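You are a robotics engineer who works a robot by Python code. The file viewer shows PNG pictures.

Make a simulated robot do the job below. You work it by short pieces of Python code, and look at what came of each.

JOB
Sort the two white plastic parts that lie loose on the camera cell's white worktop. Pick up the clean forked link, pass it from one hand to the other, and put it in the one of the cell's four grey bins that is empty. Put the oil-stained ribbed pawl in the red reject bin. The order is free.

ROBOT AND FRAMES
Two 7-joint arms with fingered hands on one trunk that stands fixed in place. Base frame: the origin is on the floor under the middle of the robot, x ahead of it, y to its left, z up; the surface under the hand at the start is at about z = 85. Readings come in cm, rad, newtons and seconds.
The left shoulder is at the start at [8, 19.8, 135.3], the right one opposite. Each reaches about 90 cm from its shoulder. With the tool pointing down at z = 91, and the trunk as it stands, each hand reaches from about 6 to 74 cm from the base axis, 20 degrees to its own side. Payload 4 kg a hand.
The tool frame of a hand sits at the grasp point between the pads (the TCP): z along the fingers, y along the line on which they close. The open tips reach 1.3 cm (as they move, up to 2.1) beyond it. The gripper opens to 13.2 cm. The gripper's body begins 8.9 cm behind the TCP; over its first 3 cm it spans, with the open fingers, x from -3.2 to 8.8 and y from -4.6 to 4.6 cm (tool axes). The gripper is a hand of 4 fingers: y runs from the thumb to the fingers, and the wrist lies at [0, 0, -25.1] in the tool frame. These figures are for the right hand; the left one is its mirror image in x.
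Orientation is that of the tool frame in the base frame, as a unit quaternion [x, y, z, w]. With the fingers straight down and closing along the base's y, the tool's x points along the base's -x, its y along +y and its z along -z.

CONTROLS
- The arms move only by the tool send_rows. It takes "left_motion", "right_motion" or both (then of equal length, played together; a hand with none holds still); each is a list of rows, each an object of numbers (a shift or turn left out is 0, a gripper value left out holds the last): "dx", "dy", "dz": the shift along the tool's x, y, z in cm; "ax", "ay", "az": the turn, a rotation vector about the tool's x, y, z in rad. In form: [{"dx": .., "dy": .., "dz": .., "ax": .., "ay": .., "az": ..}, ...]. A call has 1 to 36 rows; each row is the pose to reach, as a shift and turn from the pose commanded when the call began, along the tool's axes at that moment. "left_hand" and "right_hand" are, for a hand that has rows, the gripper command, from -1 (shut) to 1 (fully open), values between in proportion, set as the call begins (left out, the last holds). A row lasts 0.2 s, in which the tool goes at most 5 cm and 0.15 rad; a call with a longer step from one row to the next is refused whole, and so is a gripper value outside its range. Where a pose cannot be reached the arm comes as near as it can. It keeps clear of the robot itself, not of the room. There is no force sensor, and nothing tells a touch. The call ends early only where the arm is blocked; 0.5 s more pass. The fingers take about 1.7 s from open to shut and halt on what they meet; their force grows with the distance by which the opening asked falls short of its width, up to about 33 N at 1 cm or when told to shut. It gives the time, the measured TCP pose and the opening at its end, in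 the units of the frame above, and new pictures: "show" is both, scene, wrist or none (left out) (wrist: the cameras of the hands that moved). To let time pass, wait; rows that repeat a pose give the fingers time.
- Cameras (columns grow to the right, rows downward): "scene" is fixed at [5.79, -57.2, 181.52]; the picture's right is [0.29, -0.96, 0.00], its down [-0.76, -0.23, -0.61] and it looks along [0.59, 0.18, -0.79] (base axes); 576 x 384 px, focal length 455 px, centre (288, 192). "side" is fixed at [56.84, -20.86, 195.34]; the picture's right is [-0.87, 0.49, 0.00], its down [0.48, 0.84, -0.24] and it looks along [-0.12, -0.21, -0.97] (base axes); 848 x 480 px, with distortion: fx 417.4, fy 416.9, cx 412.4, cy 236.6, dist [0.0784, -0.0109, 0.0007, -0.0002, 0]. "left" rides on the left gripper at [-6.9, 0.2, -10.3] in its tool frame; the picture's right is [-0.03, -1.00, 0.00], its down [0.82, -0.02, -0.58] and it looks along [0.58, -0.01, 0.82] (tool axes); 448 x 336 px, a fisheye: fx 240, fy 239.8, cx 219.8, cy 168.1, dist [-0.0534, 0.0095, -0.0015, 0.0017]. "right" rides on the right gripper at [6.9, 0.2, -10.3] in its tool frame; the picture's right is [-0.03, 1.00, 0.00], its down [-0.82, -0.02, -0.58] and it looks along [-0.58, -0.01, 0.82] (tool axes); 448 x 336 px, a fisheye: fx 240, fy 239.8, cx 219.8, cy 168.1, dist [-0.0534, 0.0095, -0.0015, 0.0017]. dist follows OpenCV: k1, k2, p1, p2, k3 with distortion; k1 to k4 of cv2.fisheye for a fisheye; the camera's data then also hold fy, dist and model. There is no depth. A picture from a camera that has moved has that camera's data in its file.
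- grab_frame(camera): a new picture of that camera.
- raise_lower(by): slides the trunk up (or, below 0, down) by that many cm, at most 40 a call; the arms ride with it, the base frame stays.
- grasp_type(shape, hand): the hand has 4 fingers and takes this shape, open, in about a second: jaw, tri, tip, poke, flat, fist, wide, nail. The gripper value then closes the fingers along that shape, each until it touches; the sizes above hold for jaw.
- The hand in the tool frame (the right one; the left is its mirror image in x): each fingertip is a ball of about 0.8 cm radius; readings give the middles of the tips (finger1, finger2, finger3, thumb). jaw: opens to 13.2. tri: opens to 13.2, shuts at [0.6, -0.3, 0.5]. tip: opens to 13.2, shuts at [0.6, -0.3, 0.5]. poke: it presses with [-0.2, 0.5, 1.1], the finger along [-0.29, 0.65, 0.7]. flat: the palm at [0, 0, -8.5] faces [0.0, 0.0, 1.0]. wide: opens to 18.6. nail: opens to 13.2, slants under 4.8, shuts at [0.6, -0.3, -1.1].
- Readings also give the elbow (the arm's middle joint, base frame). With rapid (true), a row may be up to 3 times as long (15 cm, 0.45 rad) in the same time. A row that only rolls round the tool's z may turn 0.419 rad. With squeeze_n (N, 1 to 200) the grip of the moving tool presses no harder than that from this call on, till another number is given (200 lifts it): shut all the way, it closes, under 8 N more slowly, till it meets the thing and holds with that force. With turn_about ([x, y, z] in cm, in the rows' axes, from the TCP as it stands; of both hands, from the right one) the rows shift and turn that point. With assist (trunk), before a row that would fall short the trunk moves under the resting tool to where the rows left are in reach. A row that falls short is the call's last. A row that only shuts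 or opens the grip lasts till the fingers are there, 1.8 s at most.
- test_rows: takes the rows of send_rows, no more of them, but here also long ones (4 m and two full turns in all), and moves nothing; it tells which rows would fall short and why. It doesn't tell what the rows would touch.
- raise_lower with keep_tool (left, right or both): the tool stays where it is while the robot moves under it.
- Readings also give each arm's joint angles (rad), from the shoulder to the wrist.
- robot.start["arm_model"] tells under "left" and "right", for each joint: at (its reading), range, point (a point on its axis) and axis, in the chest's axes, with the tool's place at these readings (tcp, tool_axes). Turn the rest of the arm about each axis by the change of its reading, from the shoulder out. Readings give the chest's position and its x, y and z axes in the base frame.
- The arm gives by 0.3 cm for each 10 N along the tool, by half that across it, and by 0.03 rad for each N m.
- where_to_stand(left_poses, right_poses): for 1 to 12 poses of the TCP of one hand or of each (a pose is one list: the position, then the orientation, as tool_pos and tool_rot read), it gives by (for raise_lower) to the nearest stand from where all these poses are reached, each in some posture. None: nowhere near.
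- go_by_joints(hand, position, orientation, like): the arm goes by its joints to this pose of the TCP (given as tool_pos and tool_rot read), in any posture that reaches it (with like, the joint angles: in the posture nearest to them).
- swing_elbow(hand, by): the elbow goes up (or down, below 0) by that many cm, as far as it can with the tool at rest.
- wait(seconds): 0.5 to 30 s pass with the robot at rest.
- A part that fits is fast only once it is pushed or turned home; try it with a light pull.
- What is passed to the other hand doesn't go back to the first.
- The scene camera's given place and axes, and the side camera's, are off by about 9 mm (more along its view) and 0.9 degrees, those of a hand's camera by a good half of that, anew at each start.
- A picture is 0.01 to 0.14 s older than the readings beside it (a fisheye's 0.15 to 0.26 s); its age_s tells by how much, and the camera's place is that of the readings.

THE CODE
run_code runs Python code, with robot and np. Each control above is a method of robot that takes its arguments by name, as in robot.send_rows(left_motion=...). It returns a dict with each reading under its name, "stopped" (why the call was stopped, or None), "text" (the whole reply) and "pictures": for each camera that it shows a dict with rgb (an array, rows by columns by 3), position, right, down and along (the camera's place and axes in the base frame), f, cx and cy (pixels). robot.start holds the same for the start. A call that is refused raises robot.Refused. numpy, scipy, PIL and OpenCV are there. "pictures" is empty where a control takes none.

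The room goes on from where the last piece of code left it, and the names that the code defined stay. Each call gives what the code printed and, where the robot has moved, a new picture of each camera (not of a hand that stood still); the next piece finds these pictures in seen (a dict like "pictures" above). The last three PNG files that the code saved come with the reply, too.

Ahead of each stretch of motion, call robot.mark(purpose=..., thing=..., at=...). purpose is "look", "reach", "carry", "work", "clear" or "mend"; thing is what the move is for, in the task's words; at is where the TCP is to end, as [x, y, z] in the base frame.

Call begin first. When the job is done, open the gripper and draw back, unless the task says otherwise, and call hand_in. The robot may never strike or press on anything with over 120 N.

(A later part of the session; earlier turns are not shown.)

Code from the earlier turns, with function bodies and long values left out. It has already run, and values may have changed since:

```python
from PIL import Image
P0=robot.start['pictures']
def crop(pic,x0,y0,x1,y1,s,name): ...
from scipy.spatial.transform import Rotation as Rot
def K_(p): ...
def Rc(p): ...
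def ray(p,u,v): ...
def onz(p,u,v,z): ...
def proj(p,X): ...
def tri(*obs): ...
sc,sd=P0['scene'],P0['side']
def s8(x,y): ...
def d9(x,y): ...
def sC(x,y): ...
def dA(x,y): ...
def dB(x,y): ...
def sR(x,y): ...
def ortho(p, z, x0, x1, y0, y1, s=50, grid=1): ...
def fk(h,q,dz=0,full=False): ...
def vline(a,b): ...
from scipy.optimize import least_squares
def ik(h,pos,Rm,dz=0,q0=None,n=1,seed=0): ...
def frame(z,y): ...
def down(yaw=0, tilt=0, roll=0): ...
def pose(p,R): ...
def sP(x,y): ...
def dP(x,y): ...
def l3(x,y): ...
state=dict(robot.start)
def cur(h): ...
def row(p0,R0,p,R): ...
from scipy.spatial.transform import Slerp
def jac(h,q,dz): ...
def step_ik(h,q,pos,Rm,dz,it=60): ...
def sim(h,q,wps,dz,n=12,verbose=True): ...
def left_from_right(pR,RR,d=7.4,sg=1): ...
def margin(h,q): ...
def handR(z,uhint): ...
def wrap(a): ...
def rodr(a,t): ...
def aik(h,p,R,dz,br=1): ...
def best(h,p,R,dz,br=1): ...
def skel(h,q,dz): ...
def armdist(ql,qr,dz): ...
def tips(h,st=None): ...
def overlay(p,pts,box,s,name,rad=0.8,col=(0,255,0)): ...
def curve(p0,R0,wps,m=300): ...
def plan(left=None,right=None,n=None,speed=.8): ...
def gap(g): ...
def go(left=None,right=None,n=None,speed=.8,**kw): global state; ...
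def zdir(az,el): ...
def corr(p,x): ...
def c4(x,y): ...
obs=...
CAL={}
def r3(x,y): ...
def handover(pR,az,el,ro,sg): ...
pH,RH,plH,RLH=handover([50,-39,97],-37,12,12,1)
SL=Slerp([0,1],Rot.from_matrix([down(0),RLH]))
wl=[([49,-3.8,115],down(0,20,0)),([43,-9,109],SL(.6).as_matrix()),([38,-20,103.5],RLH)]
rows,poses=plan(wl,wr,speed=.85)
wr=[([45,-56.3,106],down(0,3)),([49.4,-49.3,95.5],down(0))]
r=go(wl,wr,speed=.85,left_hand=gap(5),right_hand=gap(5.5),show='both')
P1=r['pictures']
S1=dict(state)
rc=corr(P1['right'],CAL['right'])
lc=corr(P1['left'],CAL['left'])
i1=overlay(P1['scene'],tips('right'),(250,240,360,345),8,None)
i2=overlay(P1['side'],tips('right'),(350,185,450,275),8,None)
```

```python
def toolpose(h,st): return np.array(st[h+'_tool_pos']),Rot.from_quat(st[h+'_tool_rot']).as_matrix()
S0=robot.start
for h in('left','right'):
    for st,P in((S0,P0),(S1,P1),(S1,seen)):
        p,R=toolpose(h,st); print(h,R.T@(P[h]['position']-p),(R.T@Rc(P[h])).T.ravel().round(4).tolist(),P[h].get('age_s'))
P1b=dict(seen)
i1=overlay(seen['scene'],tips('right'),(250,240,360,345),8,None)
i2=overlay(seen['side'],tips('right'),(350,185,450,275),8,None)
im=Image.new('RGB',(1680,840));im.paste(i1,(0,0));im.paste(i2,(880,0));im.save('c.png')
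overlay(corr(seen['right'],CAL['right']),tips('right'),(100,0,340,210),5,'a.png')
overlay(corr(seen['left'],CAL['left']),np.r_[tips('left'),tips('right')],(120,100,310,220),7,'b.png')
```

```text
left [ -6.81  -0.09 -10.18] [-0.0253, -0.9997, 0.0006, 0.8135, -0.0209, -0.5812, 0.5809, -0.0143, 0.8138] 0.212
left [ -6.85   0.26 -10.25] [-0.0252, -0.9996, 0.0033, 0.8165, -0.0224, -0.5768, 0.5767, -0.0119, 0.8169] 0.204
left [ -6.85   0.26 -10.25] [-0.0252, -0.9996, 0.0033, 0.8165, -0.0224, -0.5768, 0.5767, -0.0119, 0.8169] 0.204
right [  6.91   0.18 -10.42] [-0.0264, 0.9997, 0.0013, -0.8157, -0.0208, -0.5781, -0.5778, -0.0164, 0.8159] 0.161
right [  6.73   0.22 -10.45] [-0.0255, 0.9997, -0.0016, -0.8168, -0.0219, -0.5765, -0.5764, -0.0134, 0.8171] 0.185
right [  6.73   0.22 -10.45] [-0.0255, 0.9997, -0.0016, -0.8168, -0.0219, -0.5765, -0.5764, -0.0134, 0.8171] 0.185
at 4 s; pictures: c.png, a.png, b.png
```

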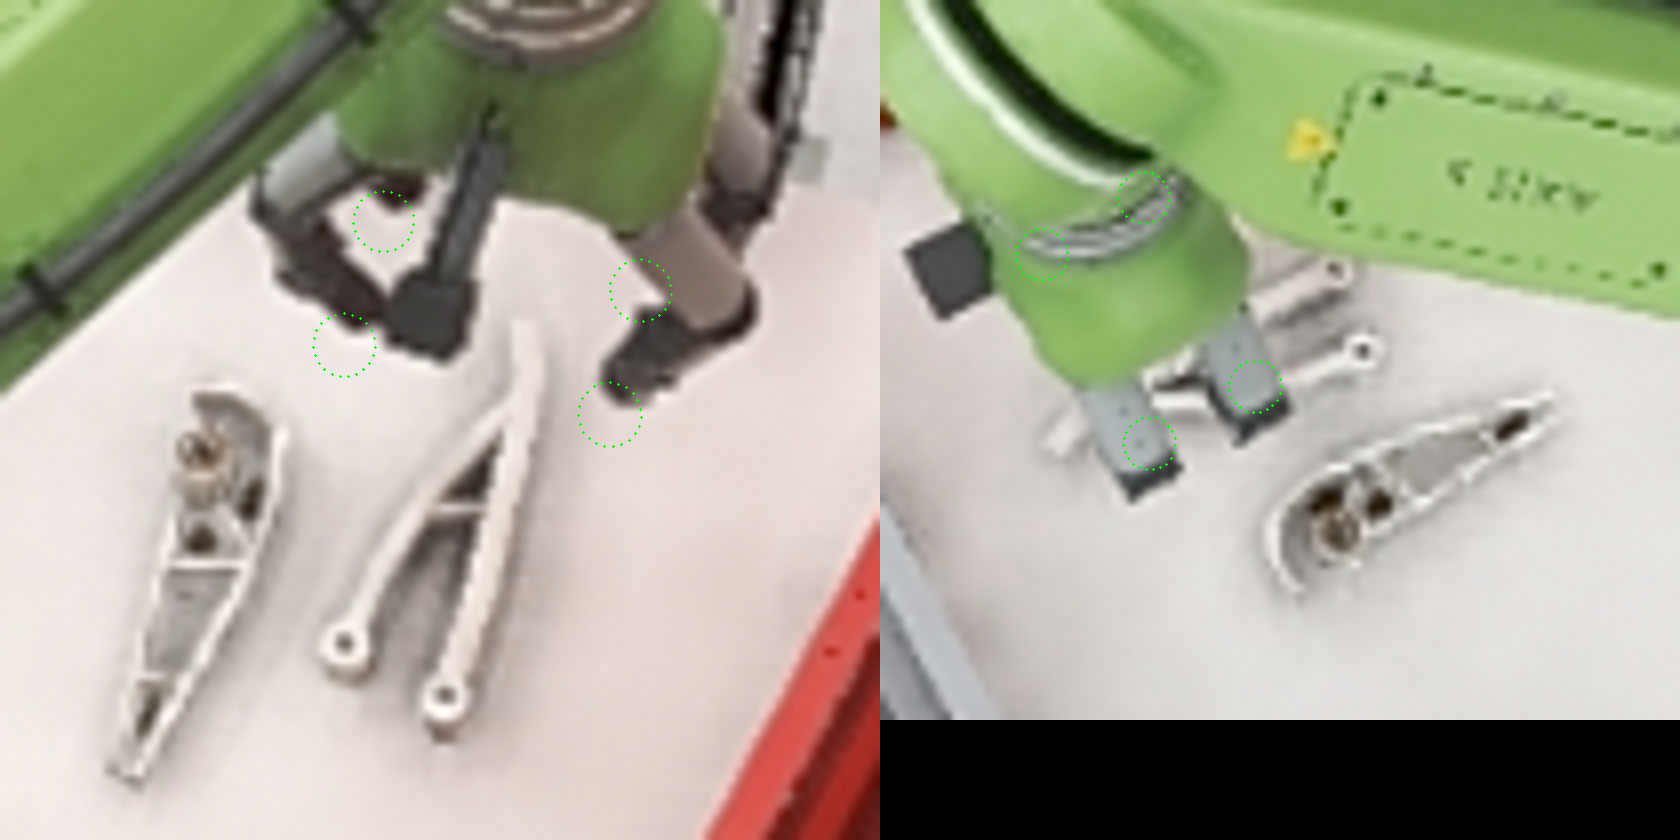

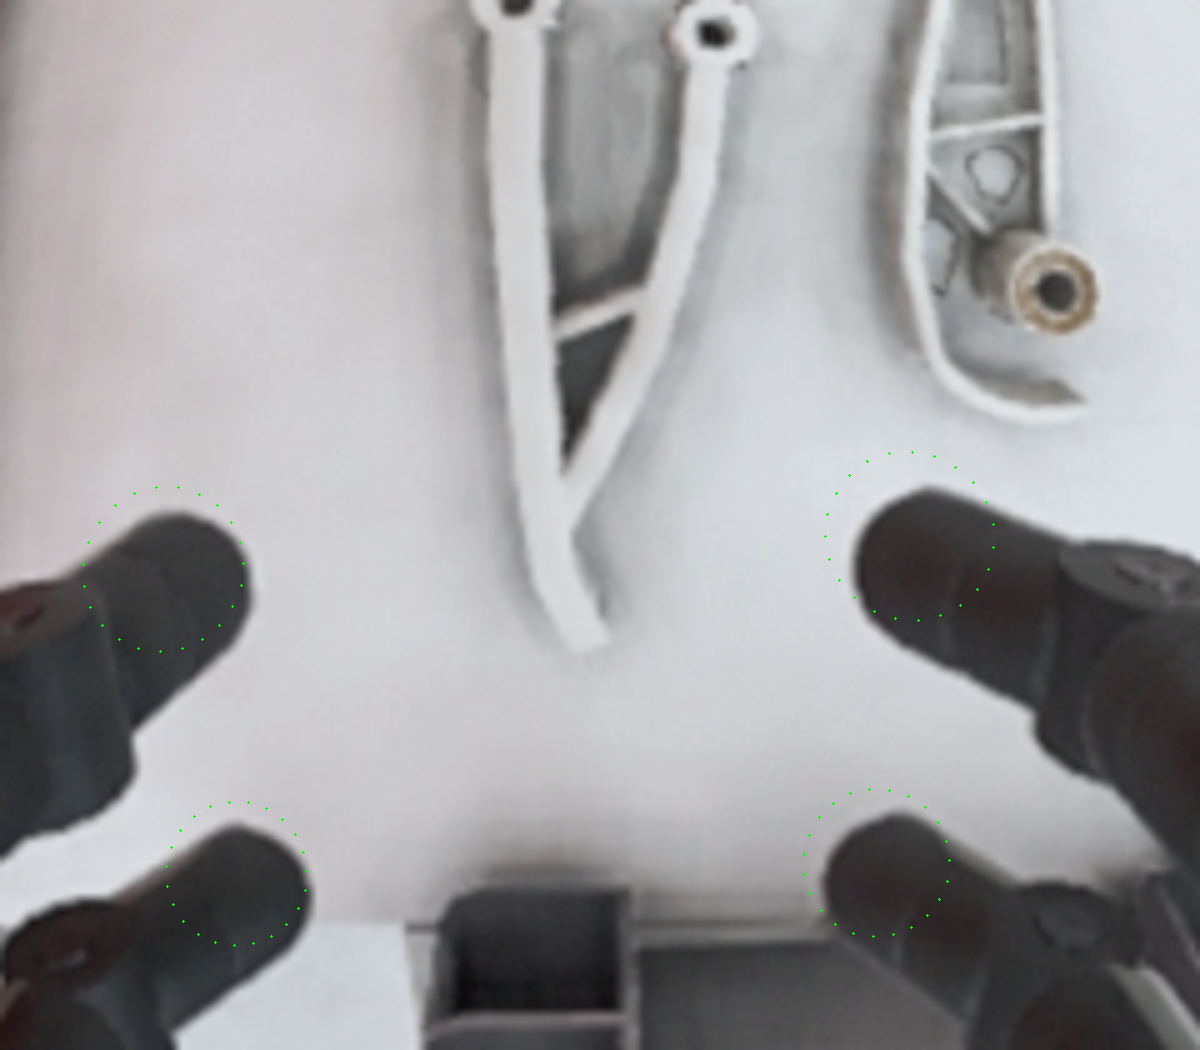

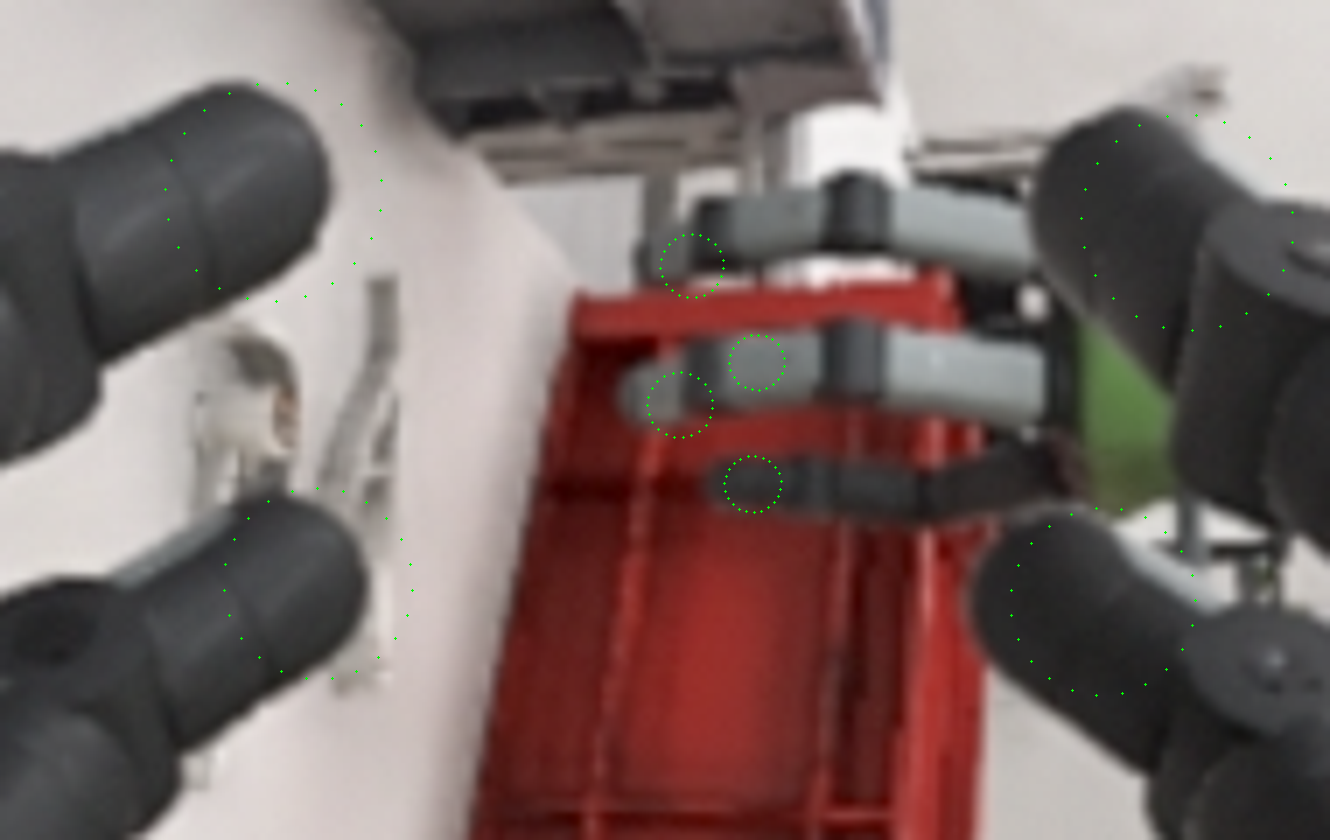

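```python
MNT={'right':(np.array([6.87,.2,-10.35]),np.array([[-.026,.9997,0],[-.8163,-.0213,-.5773],[-.5771,-.015,.8165]]).T),
     'left':(np.array([-6.87,.2,-10.3]),np.array([[-.0255,-.9997,0.001],[.8160,-.0213,-.5778],[.5776,-.014,.8162]]).T)}
for h in MNT: MNT[h]=(MNT[h][0],Rot.from_matrix(MNT[h][1]).as_matrix())
def handcam(h,p,R,x,pic=None):
    q=dict(pic or P0[h]); q['position']=p+R@MNT[h][0]; q['right'],q['down'],q['along']=(R@MNT[h][1]).T
    return corr(q,x)
def avgpose(h,st,P):
    p,R=toolpose(h,st); R2=Rc(P[h])@MNT[h][1].T; Rm=Rot.from_matrix([R,R2]).mean().as_matrix()
    return (p+P[h]['position']-Rm@MNT[h][0])/2,Rm
ST={0:(S0,P0),1:(S1,P1)}
def px(x0,y0,s): return lambda x,y:(x0+x/s-.5,y0+y/s-.5)
a5=px(100,0,5);b7=px(120,100,7);c8=px(250,240,8);f3=px(0,0,3)
OB=[] # cam,state,target,uv,sigma
def T_(h,s,i): return ('tip',h,s,i)
for i in range(4):
    OB.append(('right',0,T_('right',0,i),obs['right'][i],1.5));OB.append(('left',0,T_('left',0,i),obs['left'][i],1.5))
for i,uv in enumerate([(925,555),(890,877),(245,892),(180,582)]): OB.append(('right',1,T_('right',1,i),a5(*uv),1.5))
for i,uv in enumerate([(228,180),(278,580),(1060,600),(1128,205)]): OB.append(('left',1,T_('left',1,i),b7(*uv),1.5))
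for i,uv in [(0,(650,396)),(1,(665,260)),(3,(735,481))]: OB.append(('left',1,T_('right',1,i),b7(*uv),1))
for i,uv in [(0,(360,305)),(1,(400,182)),(3,(628,378))]: OB.append(('scene',0,T_('right',1,i),c8(*uv),.8))
OB+=[('scene',0,T_('left',0,2),sP(265,638)[1:],.8),('scene',0,T_('left',0,3),sP(303,583)[1:],.8),('side',0,T_('left',0,2),dP(742,125)[1:],.8),('side',0,T_('left',0,3),dP(600,212)[1:],.8),
 ('side',0,T_('right',0,0),dB(563,128)[1:],.8),('side',0,T_('right',0,1),dB(506,152)[1:],.8)]
LM={'eyeA':[('scene',0,s8(524,536)[1:],.3),('side',0,d9(512,210)[1:],.3),('right',1,a5(514,0),.6)],
 'eyeB':[('scene',0,s8(425,483)[1:],.3),('side',0,d9(543,304)[1:],.3),('right',1,a5(714,33),.5)],
 'tip':[('scene',0,s8(603,160)[1:],.4),('side',0,d9(195,417)[1:],.4),('right',1,a5(592,648),.6),('left',1,b7(396,277),.8)],
 'boss':[('scene',0,s8(283,291)[1:],.4),('side',0,d9(517,510)[1:],.4),('right',1,a5(1056,291),.5),('left',1,b7(288,415),.8)],
 'pc':[('scene',0,s8(278,225)[1:],.7),('side',0,d9(470,575)[1:],.7),('right',1,a5(1085,410),.7)],
 'cross':[('scene',0,s8(535,349)[1:],.5),('side',0,d9(372,330)[1:],.5),('right',1,a5(597,318),1)],
 'rnr':[('right',0,f3(775,192),2),('side',0,dB(524,170)[1:],.8)],
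 'rnl':[('right',0,f3(1210,368),2),('side',0,dB(609,436)[1:],.8)],
 'rfr':[('right',0,f3(592,786),1.5),('side',0,dB(82,275)[1:],.8),('scene',0,sR(833,345)[1:],.8)],
 'rfl':[('side',0,dB(143,552)[1:],.8),('scene',0,sR(370,122)[1:],.8),('left',1,b7(948,272),1.5)],
 'dot':[('right',0,f3(1134,103),.5),('side',0,dB(755,513)[1:],.3)],
 'gnl':[('scene',0,sC(250,662)[1:],.6),('side',0,dA(758,692)[1:],.6)],
 'gm':[('scene',0,sC(536,732)[1:],.6),('side',0,dA(588,362)[1:],.6)],
 'gnr':[('scene',0,sC(840,812)[1:],.6),('side',0,dA(432,72)[1:],.6)]}
def bundle():
    names=list(LM); sts=sorted(ST); base={(h,s):avgpose(h,*ST[s]) for s in sts for h in('left','right') if h in ST[s][1]}
    keys=list(base)
    def unpack(x):
        C=dict(zip(('scene','side','right','left'),x[:24].reshape(4,6))); N=x[24:24+6*len(keys)].reshape(-1,6)
        TP={k:(base[k][0]+n[:3],Rot.from_rotvec(n[3:]).as_matrix()@base[k][1]) for k,n in zip(keys,N)}
        cams={('scene',0):corr(sc,C['scene']),('side',0):corr(sd,C['side'])}
        for (h,s) in keys: cams[h,s]=handcam(h,*TP[h,s],C[h])
        return C,N,TP,cams,dict(zip(names,x[24+6*len(keys):].reshape(-1,3)))
    def f(x):
        C,N,TP,cams,L=unpack(x); r=[]
        for c,s,t,uv,sg in OB:
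            p,R=TP[t[1],t[2]]; X=p+R@np.array(ST[t[2]][0][t[1]+'_fingertips'][t[3]]); r+=list((proj(cams[c,s],X)[0]-uv)/sg)
        for k in names:
            for c,s,uv,sg in LM[k]: r+=list((proj(cams[c,s],L[k])[0]-uv)/sg)
        for c in C: r+=list(C[c]/([.6,.6,1,.01,.01,.01] if c in('scene','side') else [.4,.4,.7,.006,.006,.006]))
        r+=list((N/[.12,.12,.12,.002,.002,.002]).ravel()); return np.array(r)
    x0=np.zeros(24+6*len(keys)); c0=unpack(np.r_[x0,np.zeros(3*len(names))])[3]
    x0=np.r_[x0,np.concatenate([tri(*[(c0[c,s],*uv) for c,s,uv,sg in LM[k]])[0] for k in names])]
    r=least_squares(f,x0,loss='soft_l1',f_scale=2); cov=np.linalg.inv(r.jac.T@r.jac); sdv=np.sqrt(np.diag(cov))[24+6*len(keys):].reshape(-1,3)
    C,N,TP,cams,L=unpack(r.x)
    print('rms',np.sqrt(np.mean(r.fun**2)),'max',abs(r.fun).max())
    for c in C: print(c,C[c][:3],np.degrees(C[c][3:]))
    for k,s in zip(names,sdv): print(k,L[k],s)
    for k in TP: print(k,TP[k][0])
    return C,TP,cams,L
CAL,TP,CAMS,L=bundle()
```

```text
rms 0.46609548003657353 max 1.9792776044331362
scene [0.02 0.47 0.26] [-0.3  -0.32 -0.15]
side [ 0.43  0.09 -0.24] [ 0.08  0.21 -0.36]
right [0.42 0.42 1.14] [ 0.01  0.11 -0.11]
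left [0.18 0.01 0.  ] [0.2  0.32 0.01]
eyeA [ 41.34 -49.81  86.45] [0.11 0.11 0.23]
eyeB [ 41.96 -46.83  86.41] [0.11 0.1  0.23]
tip [ 52.8  -48.93  85.99] [0.13 0.11 0.22]
boss [ 45.81 -41.52  87.25] [0.11 0.11 0.17]
pc [ 47.9 -40.6  86.7] [0.14 0.15 0.32]
cross [ 46.78 -48.68  85.95] [0.14 0.12 0.35]
rnr [ 25.53 -74.99  99.85] [0.21 0.2  0.39]
rnl [ 30.12 -56.7   99.5 ] [0.19 0.22 0.32]
rfr [ 53.87 -82.28  99.63] [0.23 0.21 0.32]
rfl [ 58.62 -63.63  99.81] [0.2  0.19 0.32]
dot [ 20.1  -52.06  84.92] [0.16 0.15 0.28]
gnl [ 58.92 -12.44  98.71] [0.19 0.18 0.36]
gm [ 58.64 -32.56  99.47] [0.17 0.14 0.32]
gnr [ 58.61 -52.22  99.28] [0.17 0.15 0.33]
('left', 0) [ 52.97  -3.78 117.41]
('right', 0) [ 27.68 -78.54 110.14]
('left', 1) [ 37.77 -19.92 103.68]
('right', 1) [ 49.26 -49.13  95.68]
at 4 s; pictures: none, as the robot has not moved
```

```python
c=dict(CAMS['right',1]);c['rgb']=P1['right']['rgb']
ortho(c,86.1,39,55,-54,-38,s=60).save('a.png')
c=dict(CAMS['left',1]);c['rgb']=P1['left']['rgb']
crop(c,135,130,195,215,12,'b.png')
```

```text
at 4 s; pictures: a.png, b.png
```

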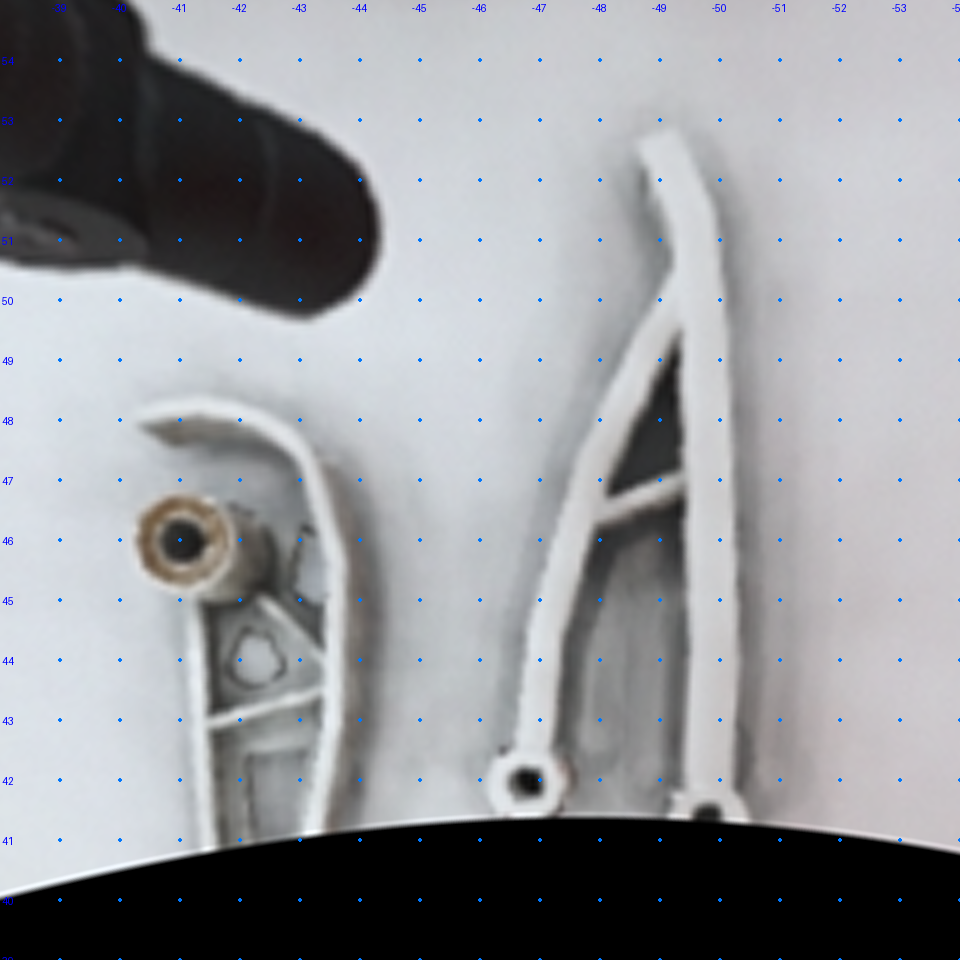

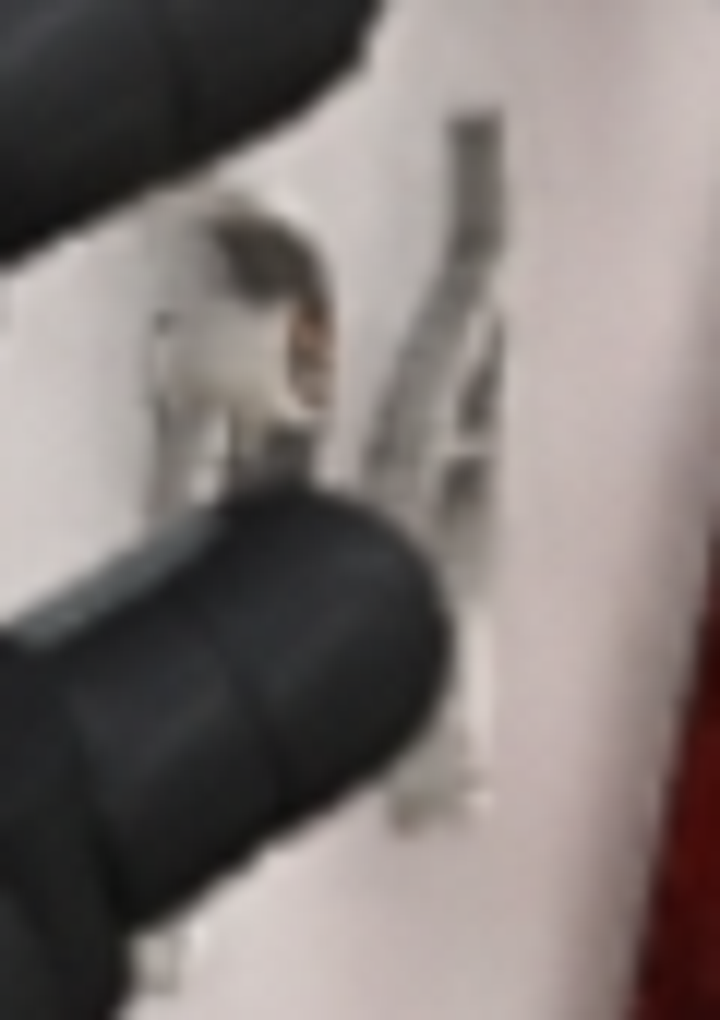

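```python
state['right_tool_pos']=list(TP['right',1][0])
G=np.array([48.8,-49.3,86.25]);RG=down(-10)
r=go(right=[(G+[0,0,3.5],RG),(G,RG)],n=6,right_hand=gap(4.4),show='wrist')
S2=dict(state);P2=r['pictures']
pp,RR_=avgpose('right',S2,P2);print(pp)
c=handcam('right',pp,RR_,CAL['right'],P2['right'])
overlay(c,[L['eyeA'],L['eyeB'],L['tip'],L['boss'],L['cross']],(100,0,340,240),4.5,'a.png',rad=.2,col=(255,0,0))
```

```text
time: 5.8
left_tool_pos: [37.78, -19.9, 103.64]
left_tool_rot: [-0.272, 0.728, -0.531, 0.337]
left_finger_gap: 4.98
left_shape: jaw
left_fingertips: [[-1.84, 3.32, 0.47], [1.73, 3.33, 0.42], [1.84, -3.3, 0.54], [-1.78, -3.36, 0.49]]
left_joint angles: [-1.185, -0.49, 0.557, 1.847, 2.098, 0.892, 0.328]
left_elbow: [6.96, 22.59, 101.9]
right_tool_pos: [48.71, -49.3, 86.44]
right_tool_rot: [0.088, 0.996, 0.001, -0.001]
right_finger_gap: 4.37
right_shape: jaw
right_fingertips: [[1.81, 2.95, 0.45], [-1.85, 2.97, 0.46], [-1.83, -2.99, 0.46], [1.83, -2.98, 0.46]]
right_joint angles: [0.627, 0.201, 0.806, 0.705, 2.414, 2.121, 0.393]
right_elbow: [23.79, -31.21, 110.77]
right joints allow a turn about the tool's z of: [2.618, -3.491]
trunk travel left (down, up): [-74.3, 9.7]
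chest position: [0.23, -0.13, 133.23]
chest axes: [[1.0, 0.0, -0.0014], [0.0, 1.0, 0.0012], [0.0014, -0.0012, 1.0]]
[ 48.71 -49.23  86.43]
at 6 s; pictures: scene, right, side, a.png
```

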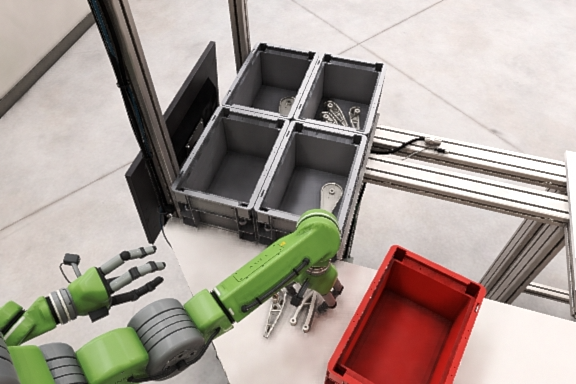

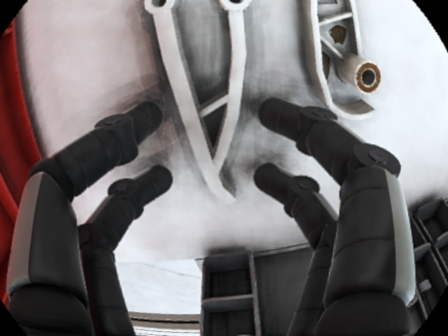

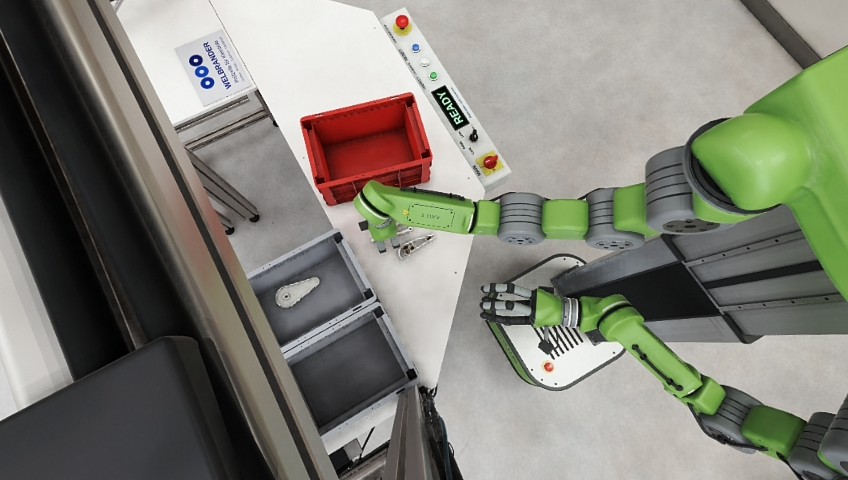

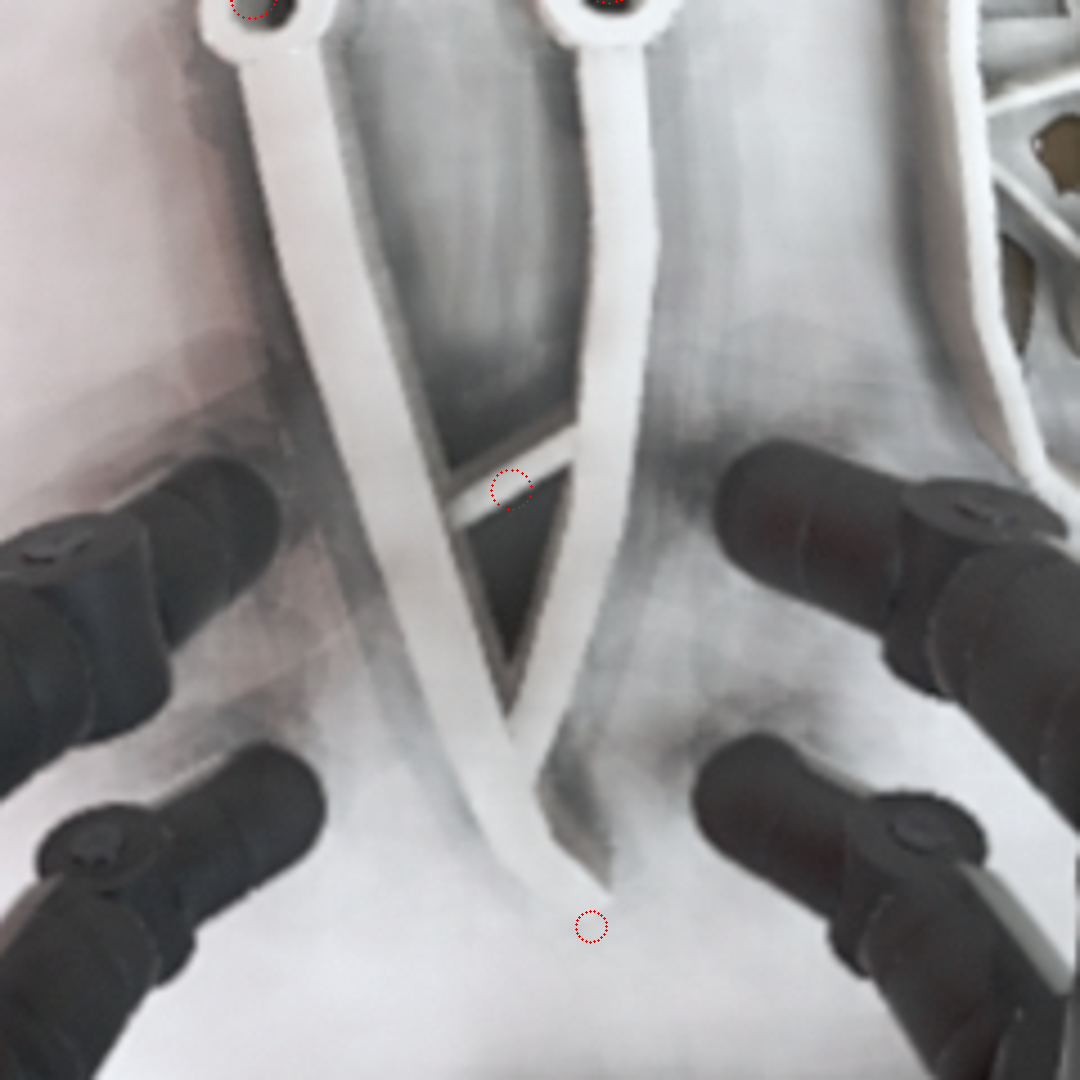

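```python
crop(P2['right'],290,0,410,140,7,'a.png');crop(P2['right'],130,0,270,40,9,'b.png')
ST[2]=(S2,{'right':P2['right']}); a45=px(100,0,4.5)
LM['eyeA'].append(('right',2,a45(265,-3),.8));LM['eyeB'].append(('right',2,a45(612,-14),1.2));LM['tip'].append(('right',2,a45(590,906),1.2));LM['cross'].append(('right',2,a45(513,476),1.));LM['boss'].append(('right',2,[368.3,76],.8))
LM['vee']=[('right',1,a5(566,476),.8),('right',2,a45(508,735),1.2)]
for i,uv in enumerate([(782,503),(756,793),(266,803),(215,520)]): OB.append(('right',2,T_('right',2,i),a45(*uv),1.5))
CAL,TP,CAMS,L=bundle()
```

```text
rms 0.46258740145249316 max 1.9361252918354666
scene [0.02 0.39 0.2 ] [-0.38 -0.32 -0.12]
side [ 0.4   0.03 -0.28] [ 0.04  0.23 -0.36]
right [0.39 0.43 1.11] [ 0.05  0.14 -0.08]
left [ 0.21  0.   -0.  ] [ 0.19  0.18 -0.01]
eyeA [ 41.31 -49.81  86.3 ] [0.09 0.09 0.19]
eyeB [ 41.95 -46.82  86.25] [0.09 0.08 0.2 ]
tip [ 52.81 -48.95  85.78] [0.12 0.09 0.18]
boss [ 45.79 -41.51  87.12] [0.09 0.09 0.14]
pc [ 47.89 -40.59  86.57] [0.12 0.13 0.31]
cross [ 46.76 -48.7   85.77] [0.12 0.09 0.29]
rnr [ 25.53 -74.99  99.81] [0.21 0.19 0.39]
rnl [ 30.12 -56.68  99.5 ] [0.19 0.21 0.32]
rfr [ 53.85 -82.32  99.57] [0.23 0.19 0.32]
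rfl [ 58.63 -63.67  99.67] [0.2  0.18 0.31]
dot [ 20.09 -52.03  84.91] [0.15 0.14 0.28]
gnl [ 58.93 -12.4   98.61] [0.18 0.17 0.36]
gm [ 58.64 -32.55  99.37] [0.16 0.13 0.31]
gnr [ 58.61 -52.23  99.16] [0.17 0.14 0.32]
vee [ 49.26 -49.27  86.73] [0.17 0.1  0.32]
('left', 0) [ 52.97  -3.77 117.41]
('right', 0) [ 27.68 -78.54 110.12]
('left', 1) [ 37.76 -19.9  103.65]
('right', 1) [ 49.25 -49.13  95.57]
('right', 2) [ 48.72 -49.25  86.55]
at 6 s; pictures: a.png, b.png
```

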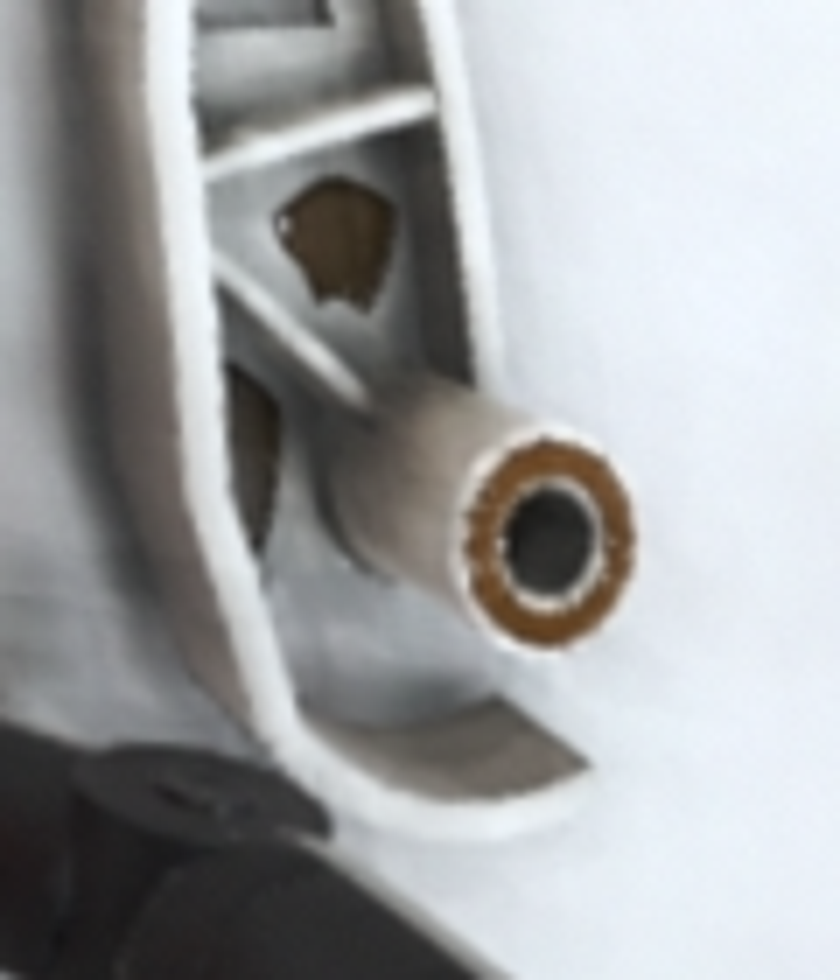

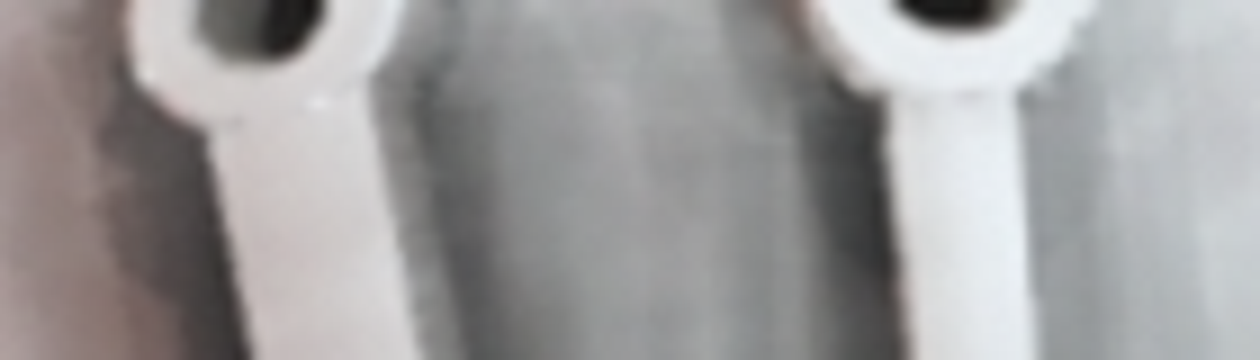

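```python
def send(**kw):
    global state
    r=robot.send_rows(**kw); state={**state,**r}; return r
def brief(r):
    print('t',r['time'],'stopped',r['stopped'])
    for h in('left','right'): print(h,r[h+'_tool_pos'],r[h+'_tool_rot'],'gap',r[h+'_finger_gap'],r[h+'_fingertips'],r[h+'_joint angles'])
    print('chest',r['chest position'])
r=send(right_motion=[dict(dz=.42)]);brief(r)
r=send(right_motion=[dict()],right_hand=-1,squeeze_n=15,show='wrist');brief(r)
crop(r['pictures']['right'],100,0,340,240,4.5,'a.png')
```

```text
t 6.5 stopped None
left [37.69, -19.78, 103.62] [-0.272, 0.728, -0.531, 0.337] gap 4.98 [[-1.84, 3.32, 0.47], [1.73, 3.33, 0.42], [1.84, -3.3, 0.54], [-1.78, -3.36, 0.49]] [-1.183, -0.489, 0.555, 1.845, 2.098, 0.89, 0.328]
right [48.68, -49.31, 86.43] [0.088, 0.996, 0.0, 0.002] gap 4.41 [[1.81, 2.95, 0.45], [-1.85, 2.97, 0.46], [-1.83, -2.99, 0.46], [1.83, -2.98, 0.46]] [0.627, 0.206, 0.796, 0.707, 2.421, 2.108, 0.4]
chest [-0.0, -0.12, 133.37]
t 7.2 stopped None
left [37.74, -19.82, 103.6] [-0.272, 0.728, -0.531, 0.337] gap 4.98 [[-1.84, 3.32, 0.47], [1.73, 3.33, 0.42], [1.84, -3.3, 0.54], [-1.78, -3.36, 0.49]] [-1.183, -0.489, 0.557, 1.845, 2.1, 0.89, 0.328]
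right [48.76, -49.3, 86.44] [0.088, 0.996, 0.0, 0.002] gap 3.2 [[1.77, 2.6, 0.52], [-1.77, 2.49, 0.49], [-1.85, -2.37, 0.45], [1.78, -2.15, 0.47]] [0.627, 0.204, 0.798, 0.709, 2.421, 2.11, 0.398]
chest [0.12, 0.09, 133.27]
at 7 s; pictures: scene, right, side, a.png
```

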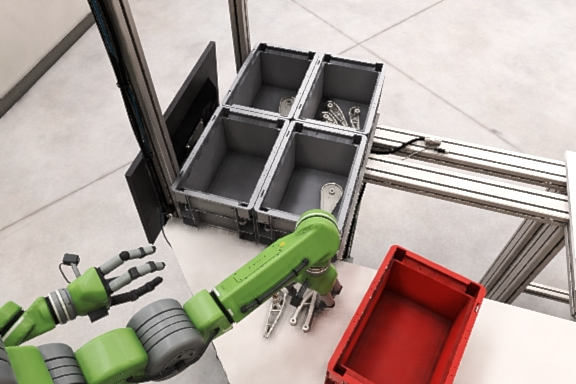

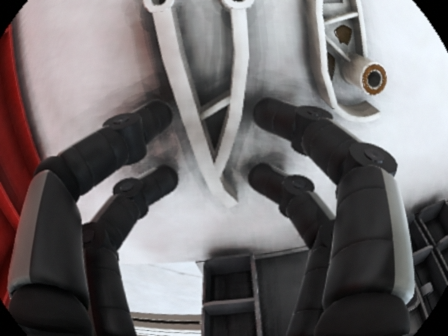

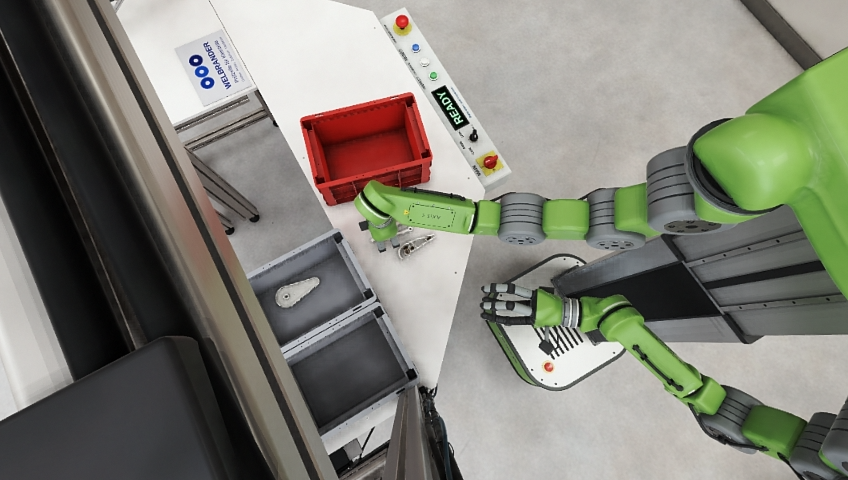

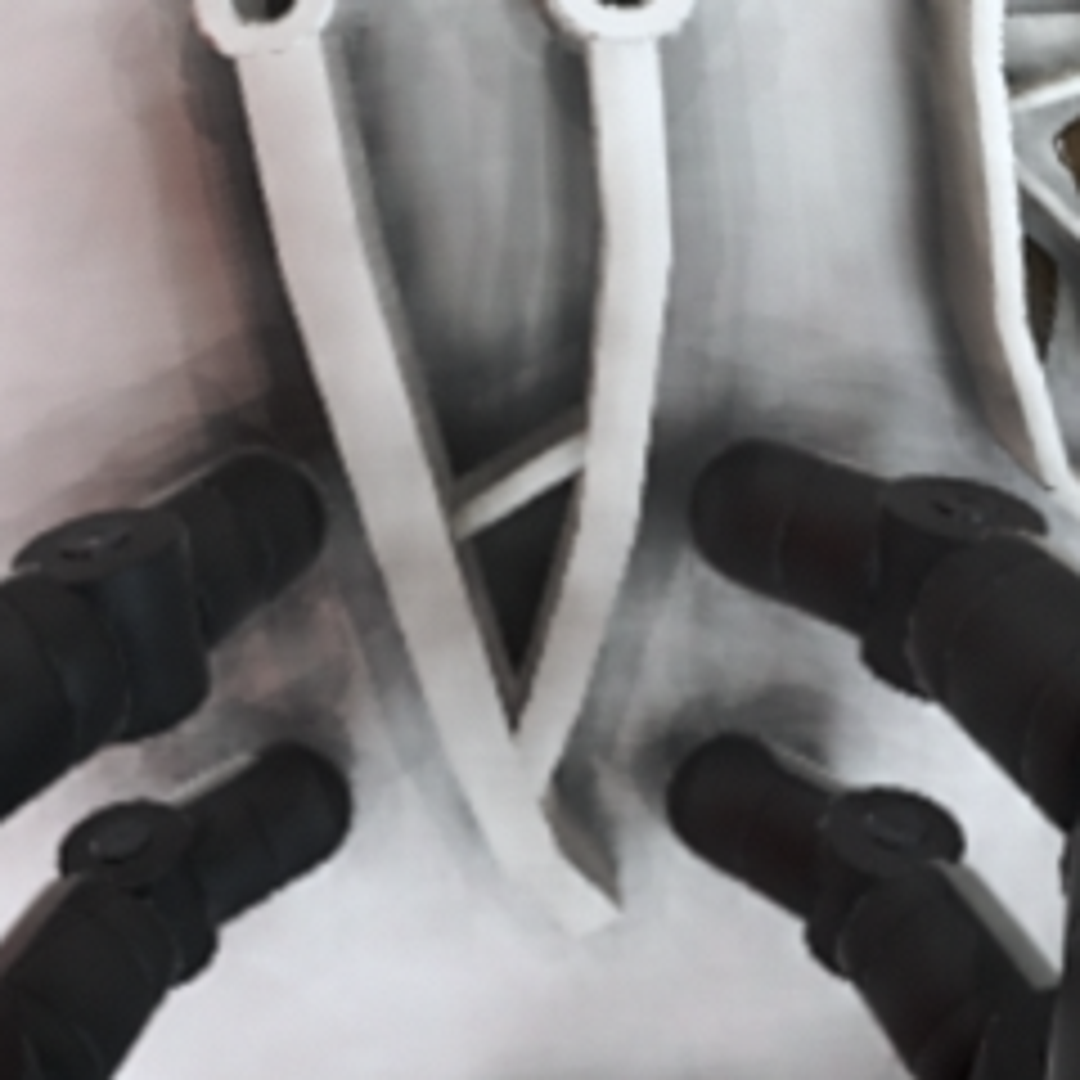

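```python
r=robot.grab_frame(camera='right');print(r['text'])
crop(r['pictures']['right'],100,0,340,240,4.5,'a.png')
print(avgpose('right',state,r['pictures'])[0])
```

```text
taken
[ 48.8  -49.26  86.42]
at 7 s; pictures: a.png
```

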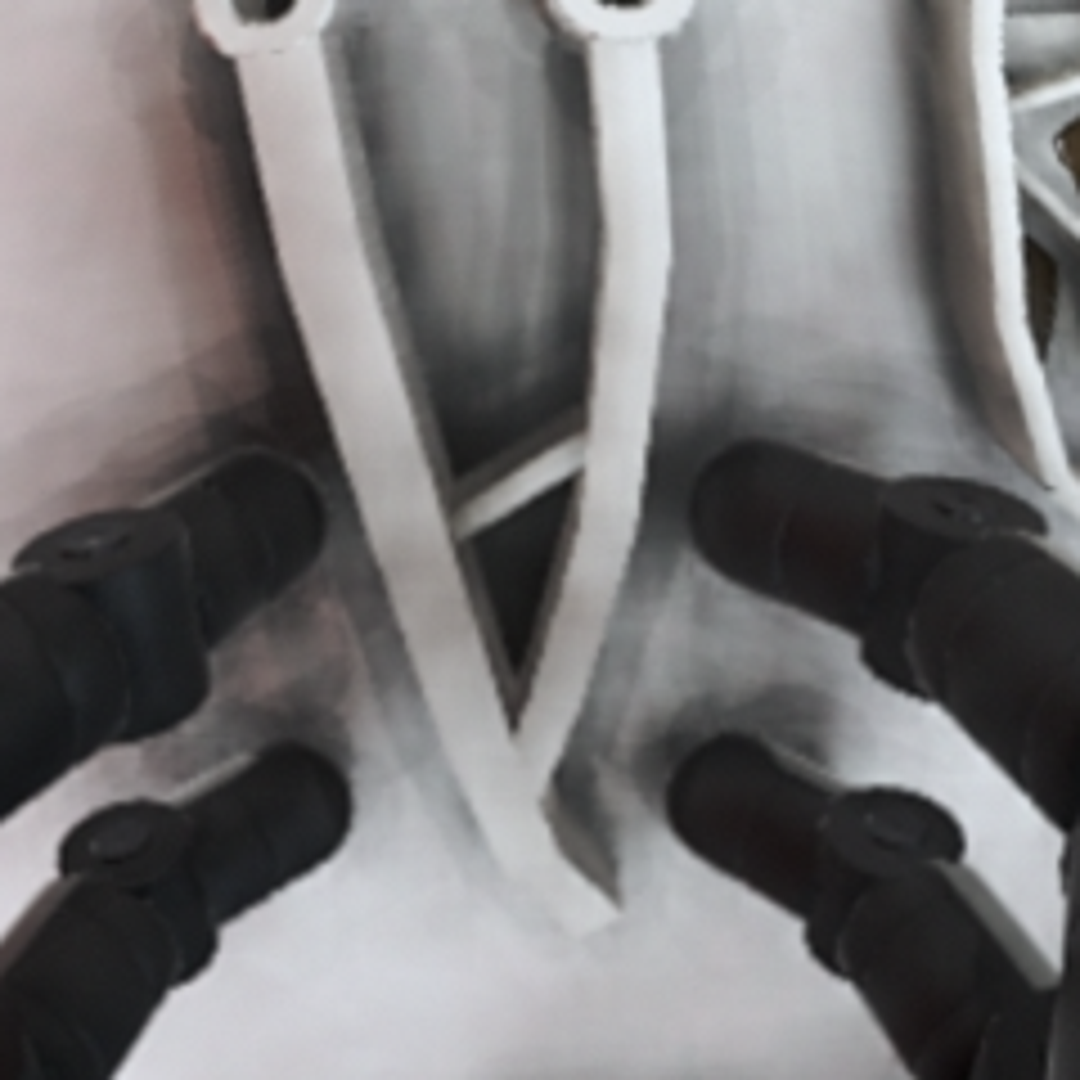

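```python
robot.mark(purpose="mend",thing="clean forked link",at=[48.8,-49.3,86.4])
r=send(right_motion=[dict(dz=-.35)]*3,right_hand=-1,squeeze_n=15,show='wrist');brief(r)
crop(r['pictures']['right'],100,0,340,240,4.5,'a.png')
```

```text
t 8.3 stopped None
left [37.88, -20.0, 103.48] [-0.272, 0.729, -0.53, 0.338] gap 4.98 [[-1.84, 3.32, 0.47], [1.73, 3.33, 0.42], [1.84, -3.3, 0.54], [-1.78, -3.36, 0.49]] [-1.183, -0.49, 0.557, 1.845, 2.1, 0.89, 0.328]
right [48.74, -49.32, 86.43] [0.088, 0.996, -0.001, 0.001] gap 1.92 [[1.82, 2.31, 0.52], [-1.82, 1.24, 0.5], [-1.87, -1.25, 0.57], [1.8, -1.66, 0.48]] [0.625, 0.204, 0.801, 0.707, 2.414, 2.115, 0.396]
chest [0.11, -0.1, 133.32]
at 8 s; pictures: scene, right, side, a.png
```

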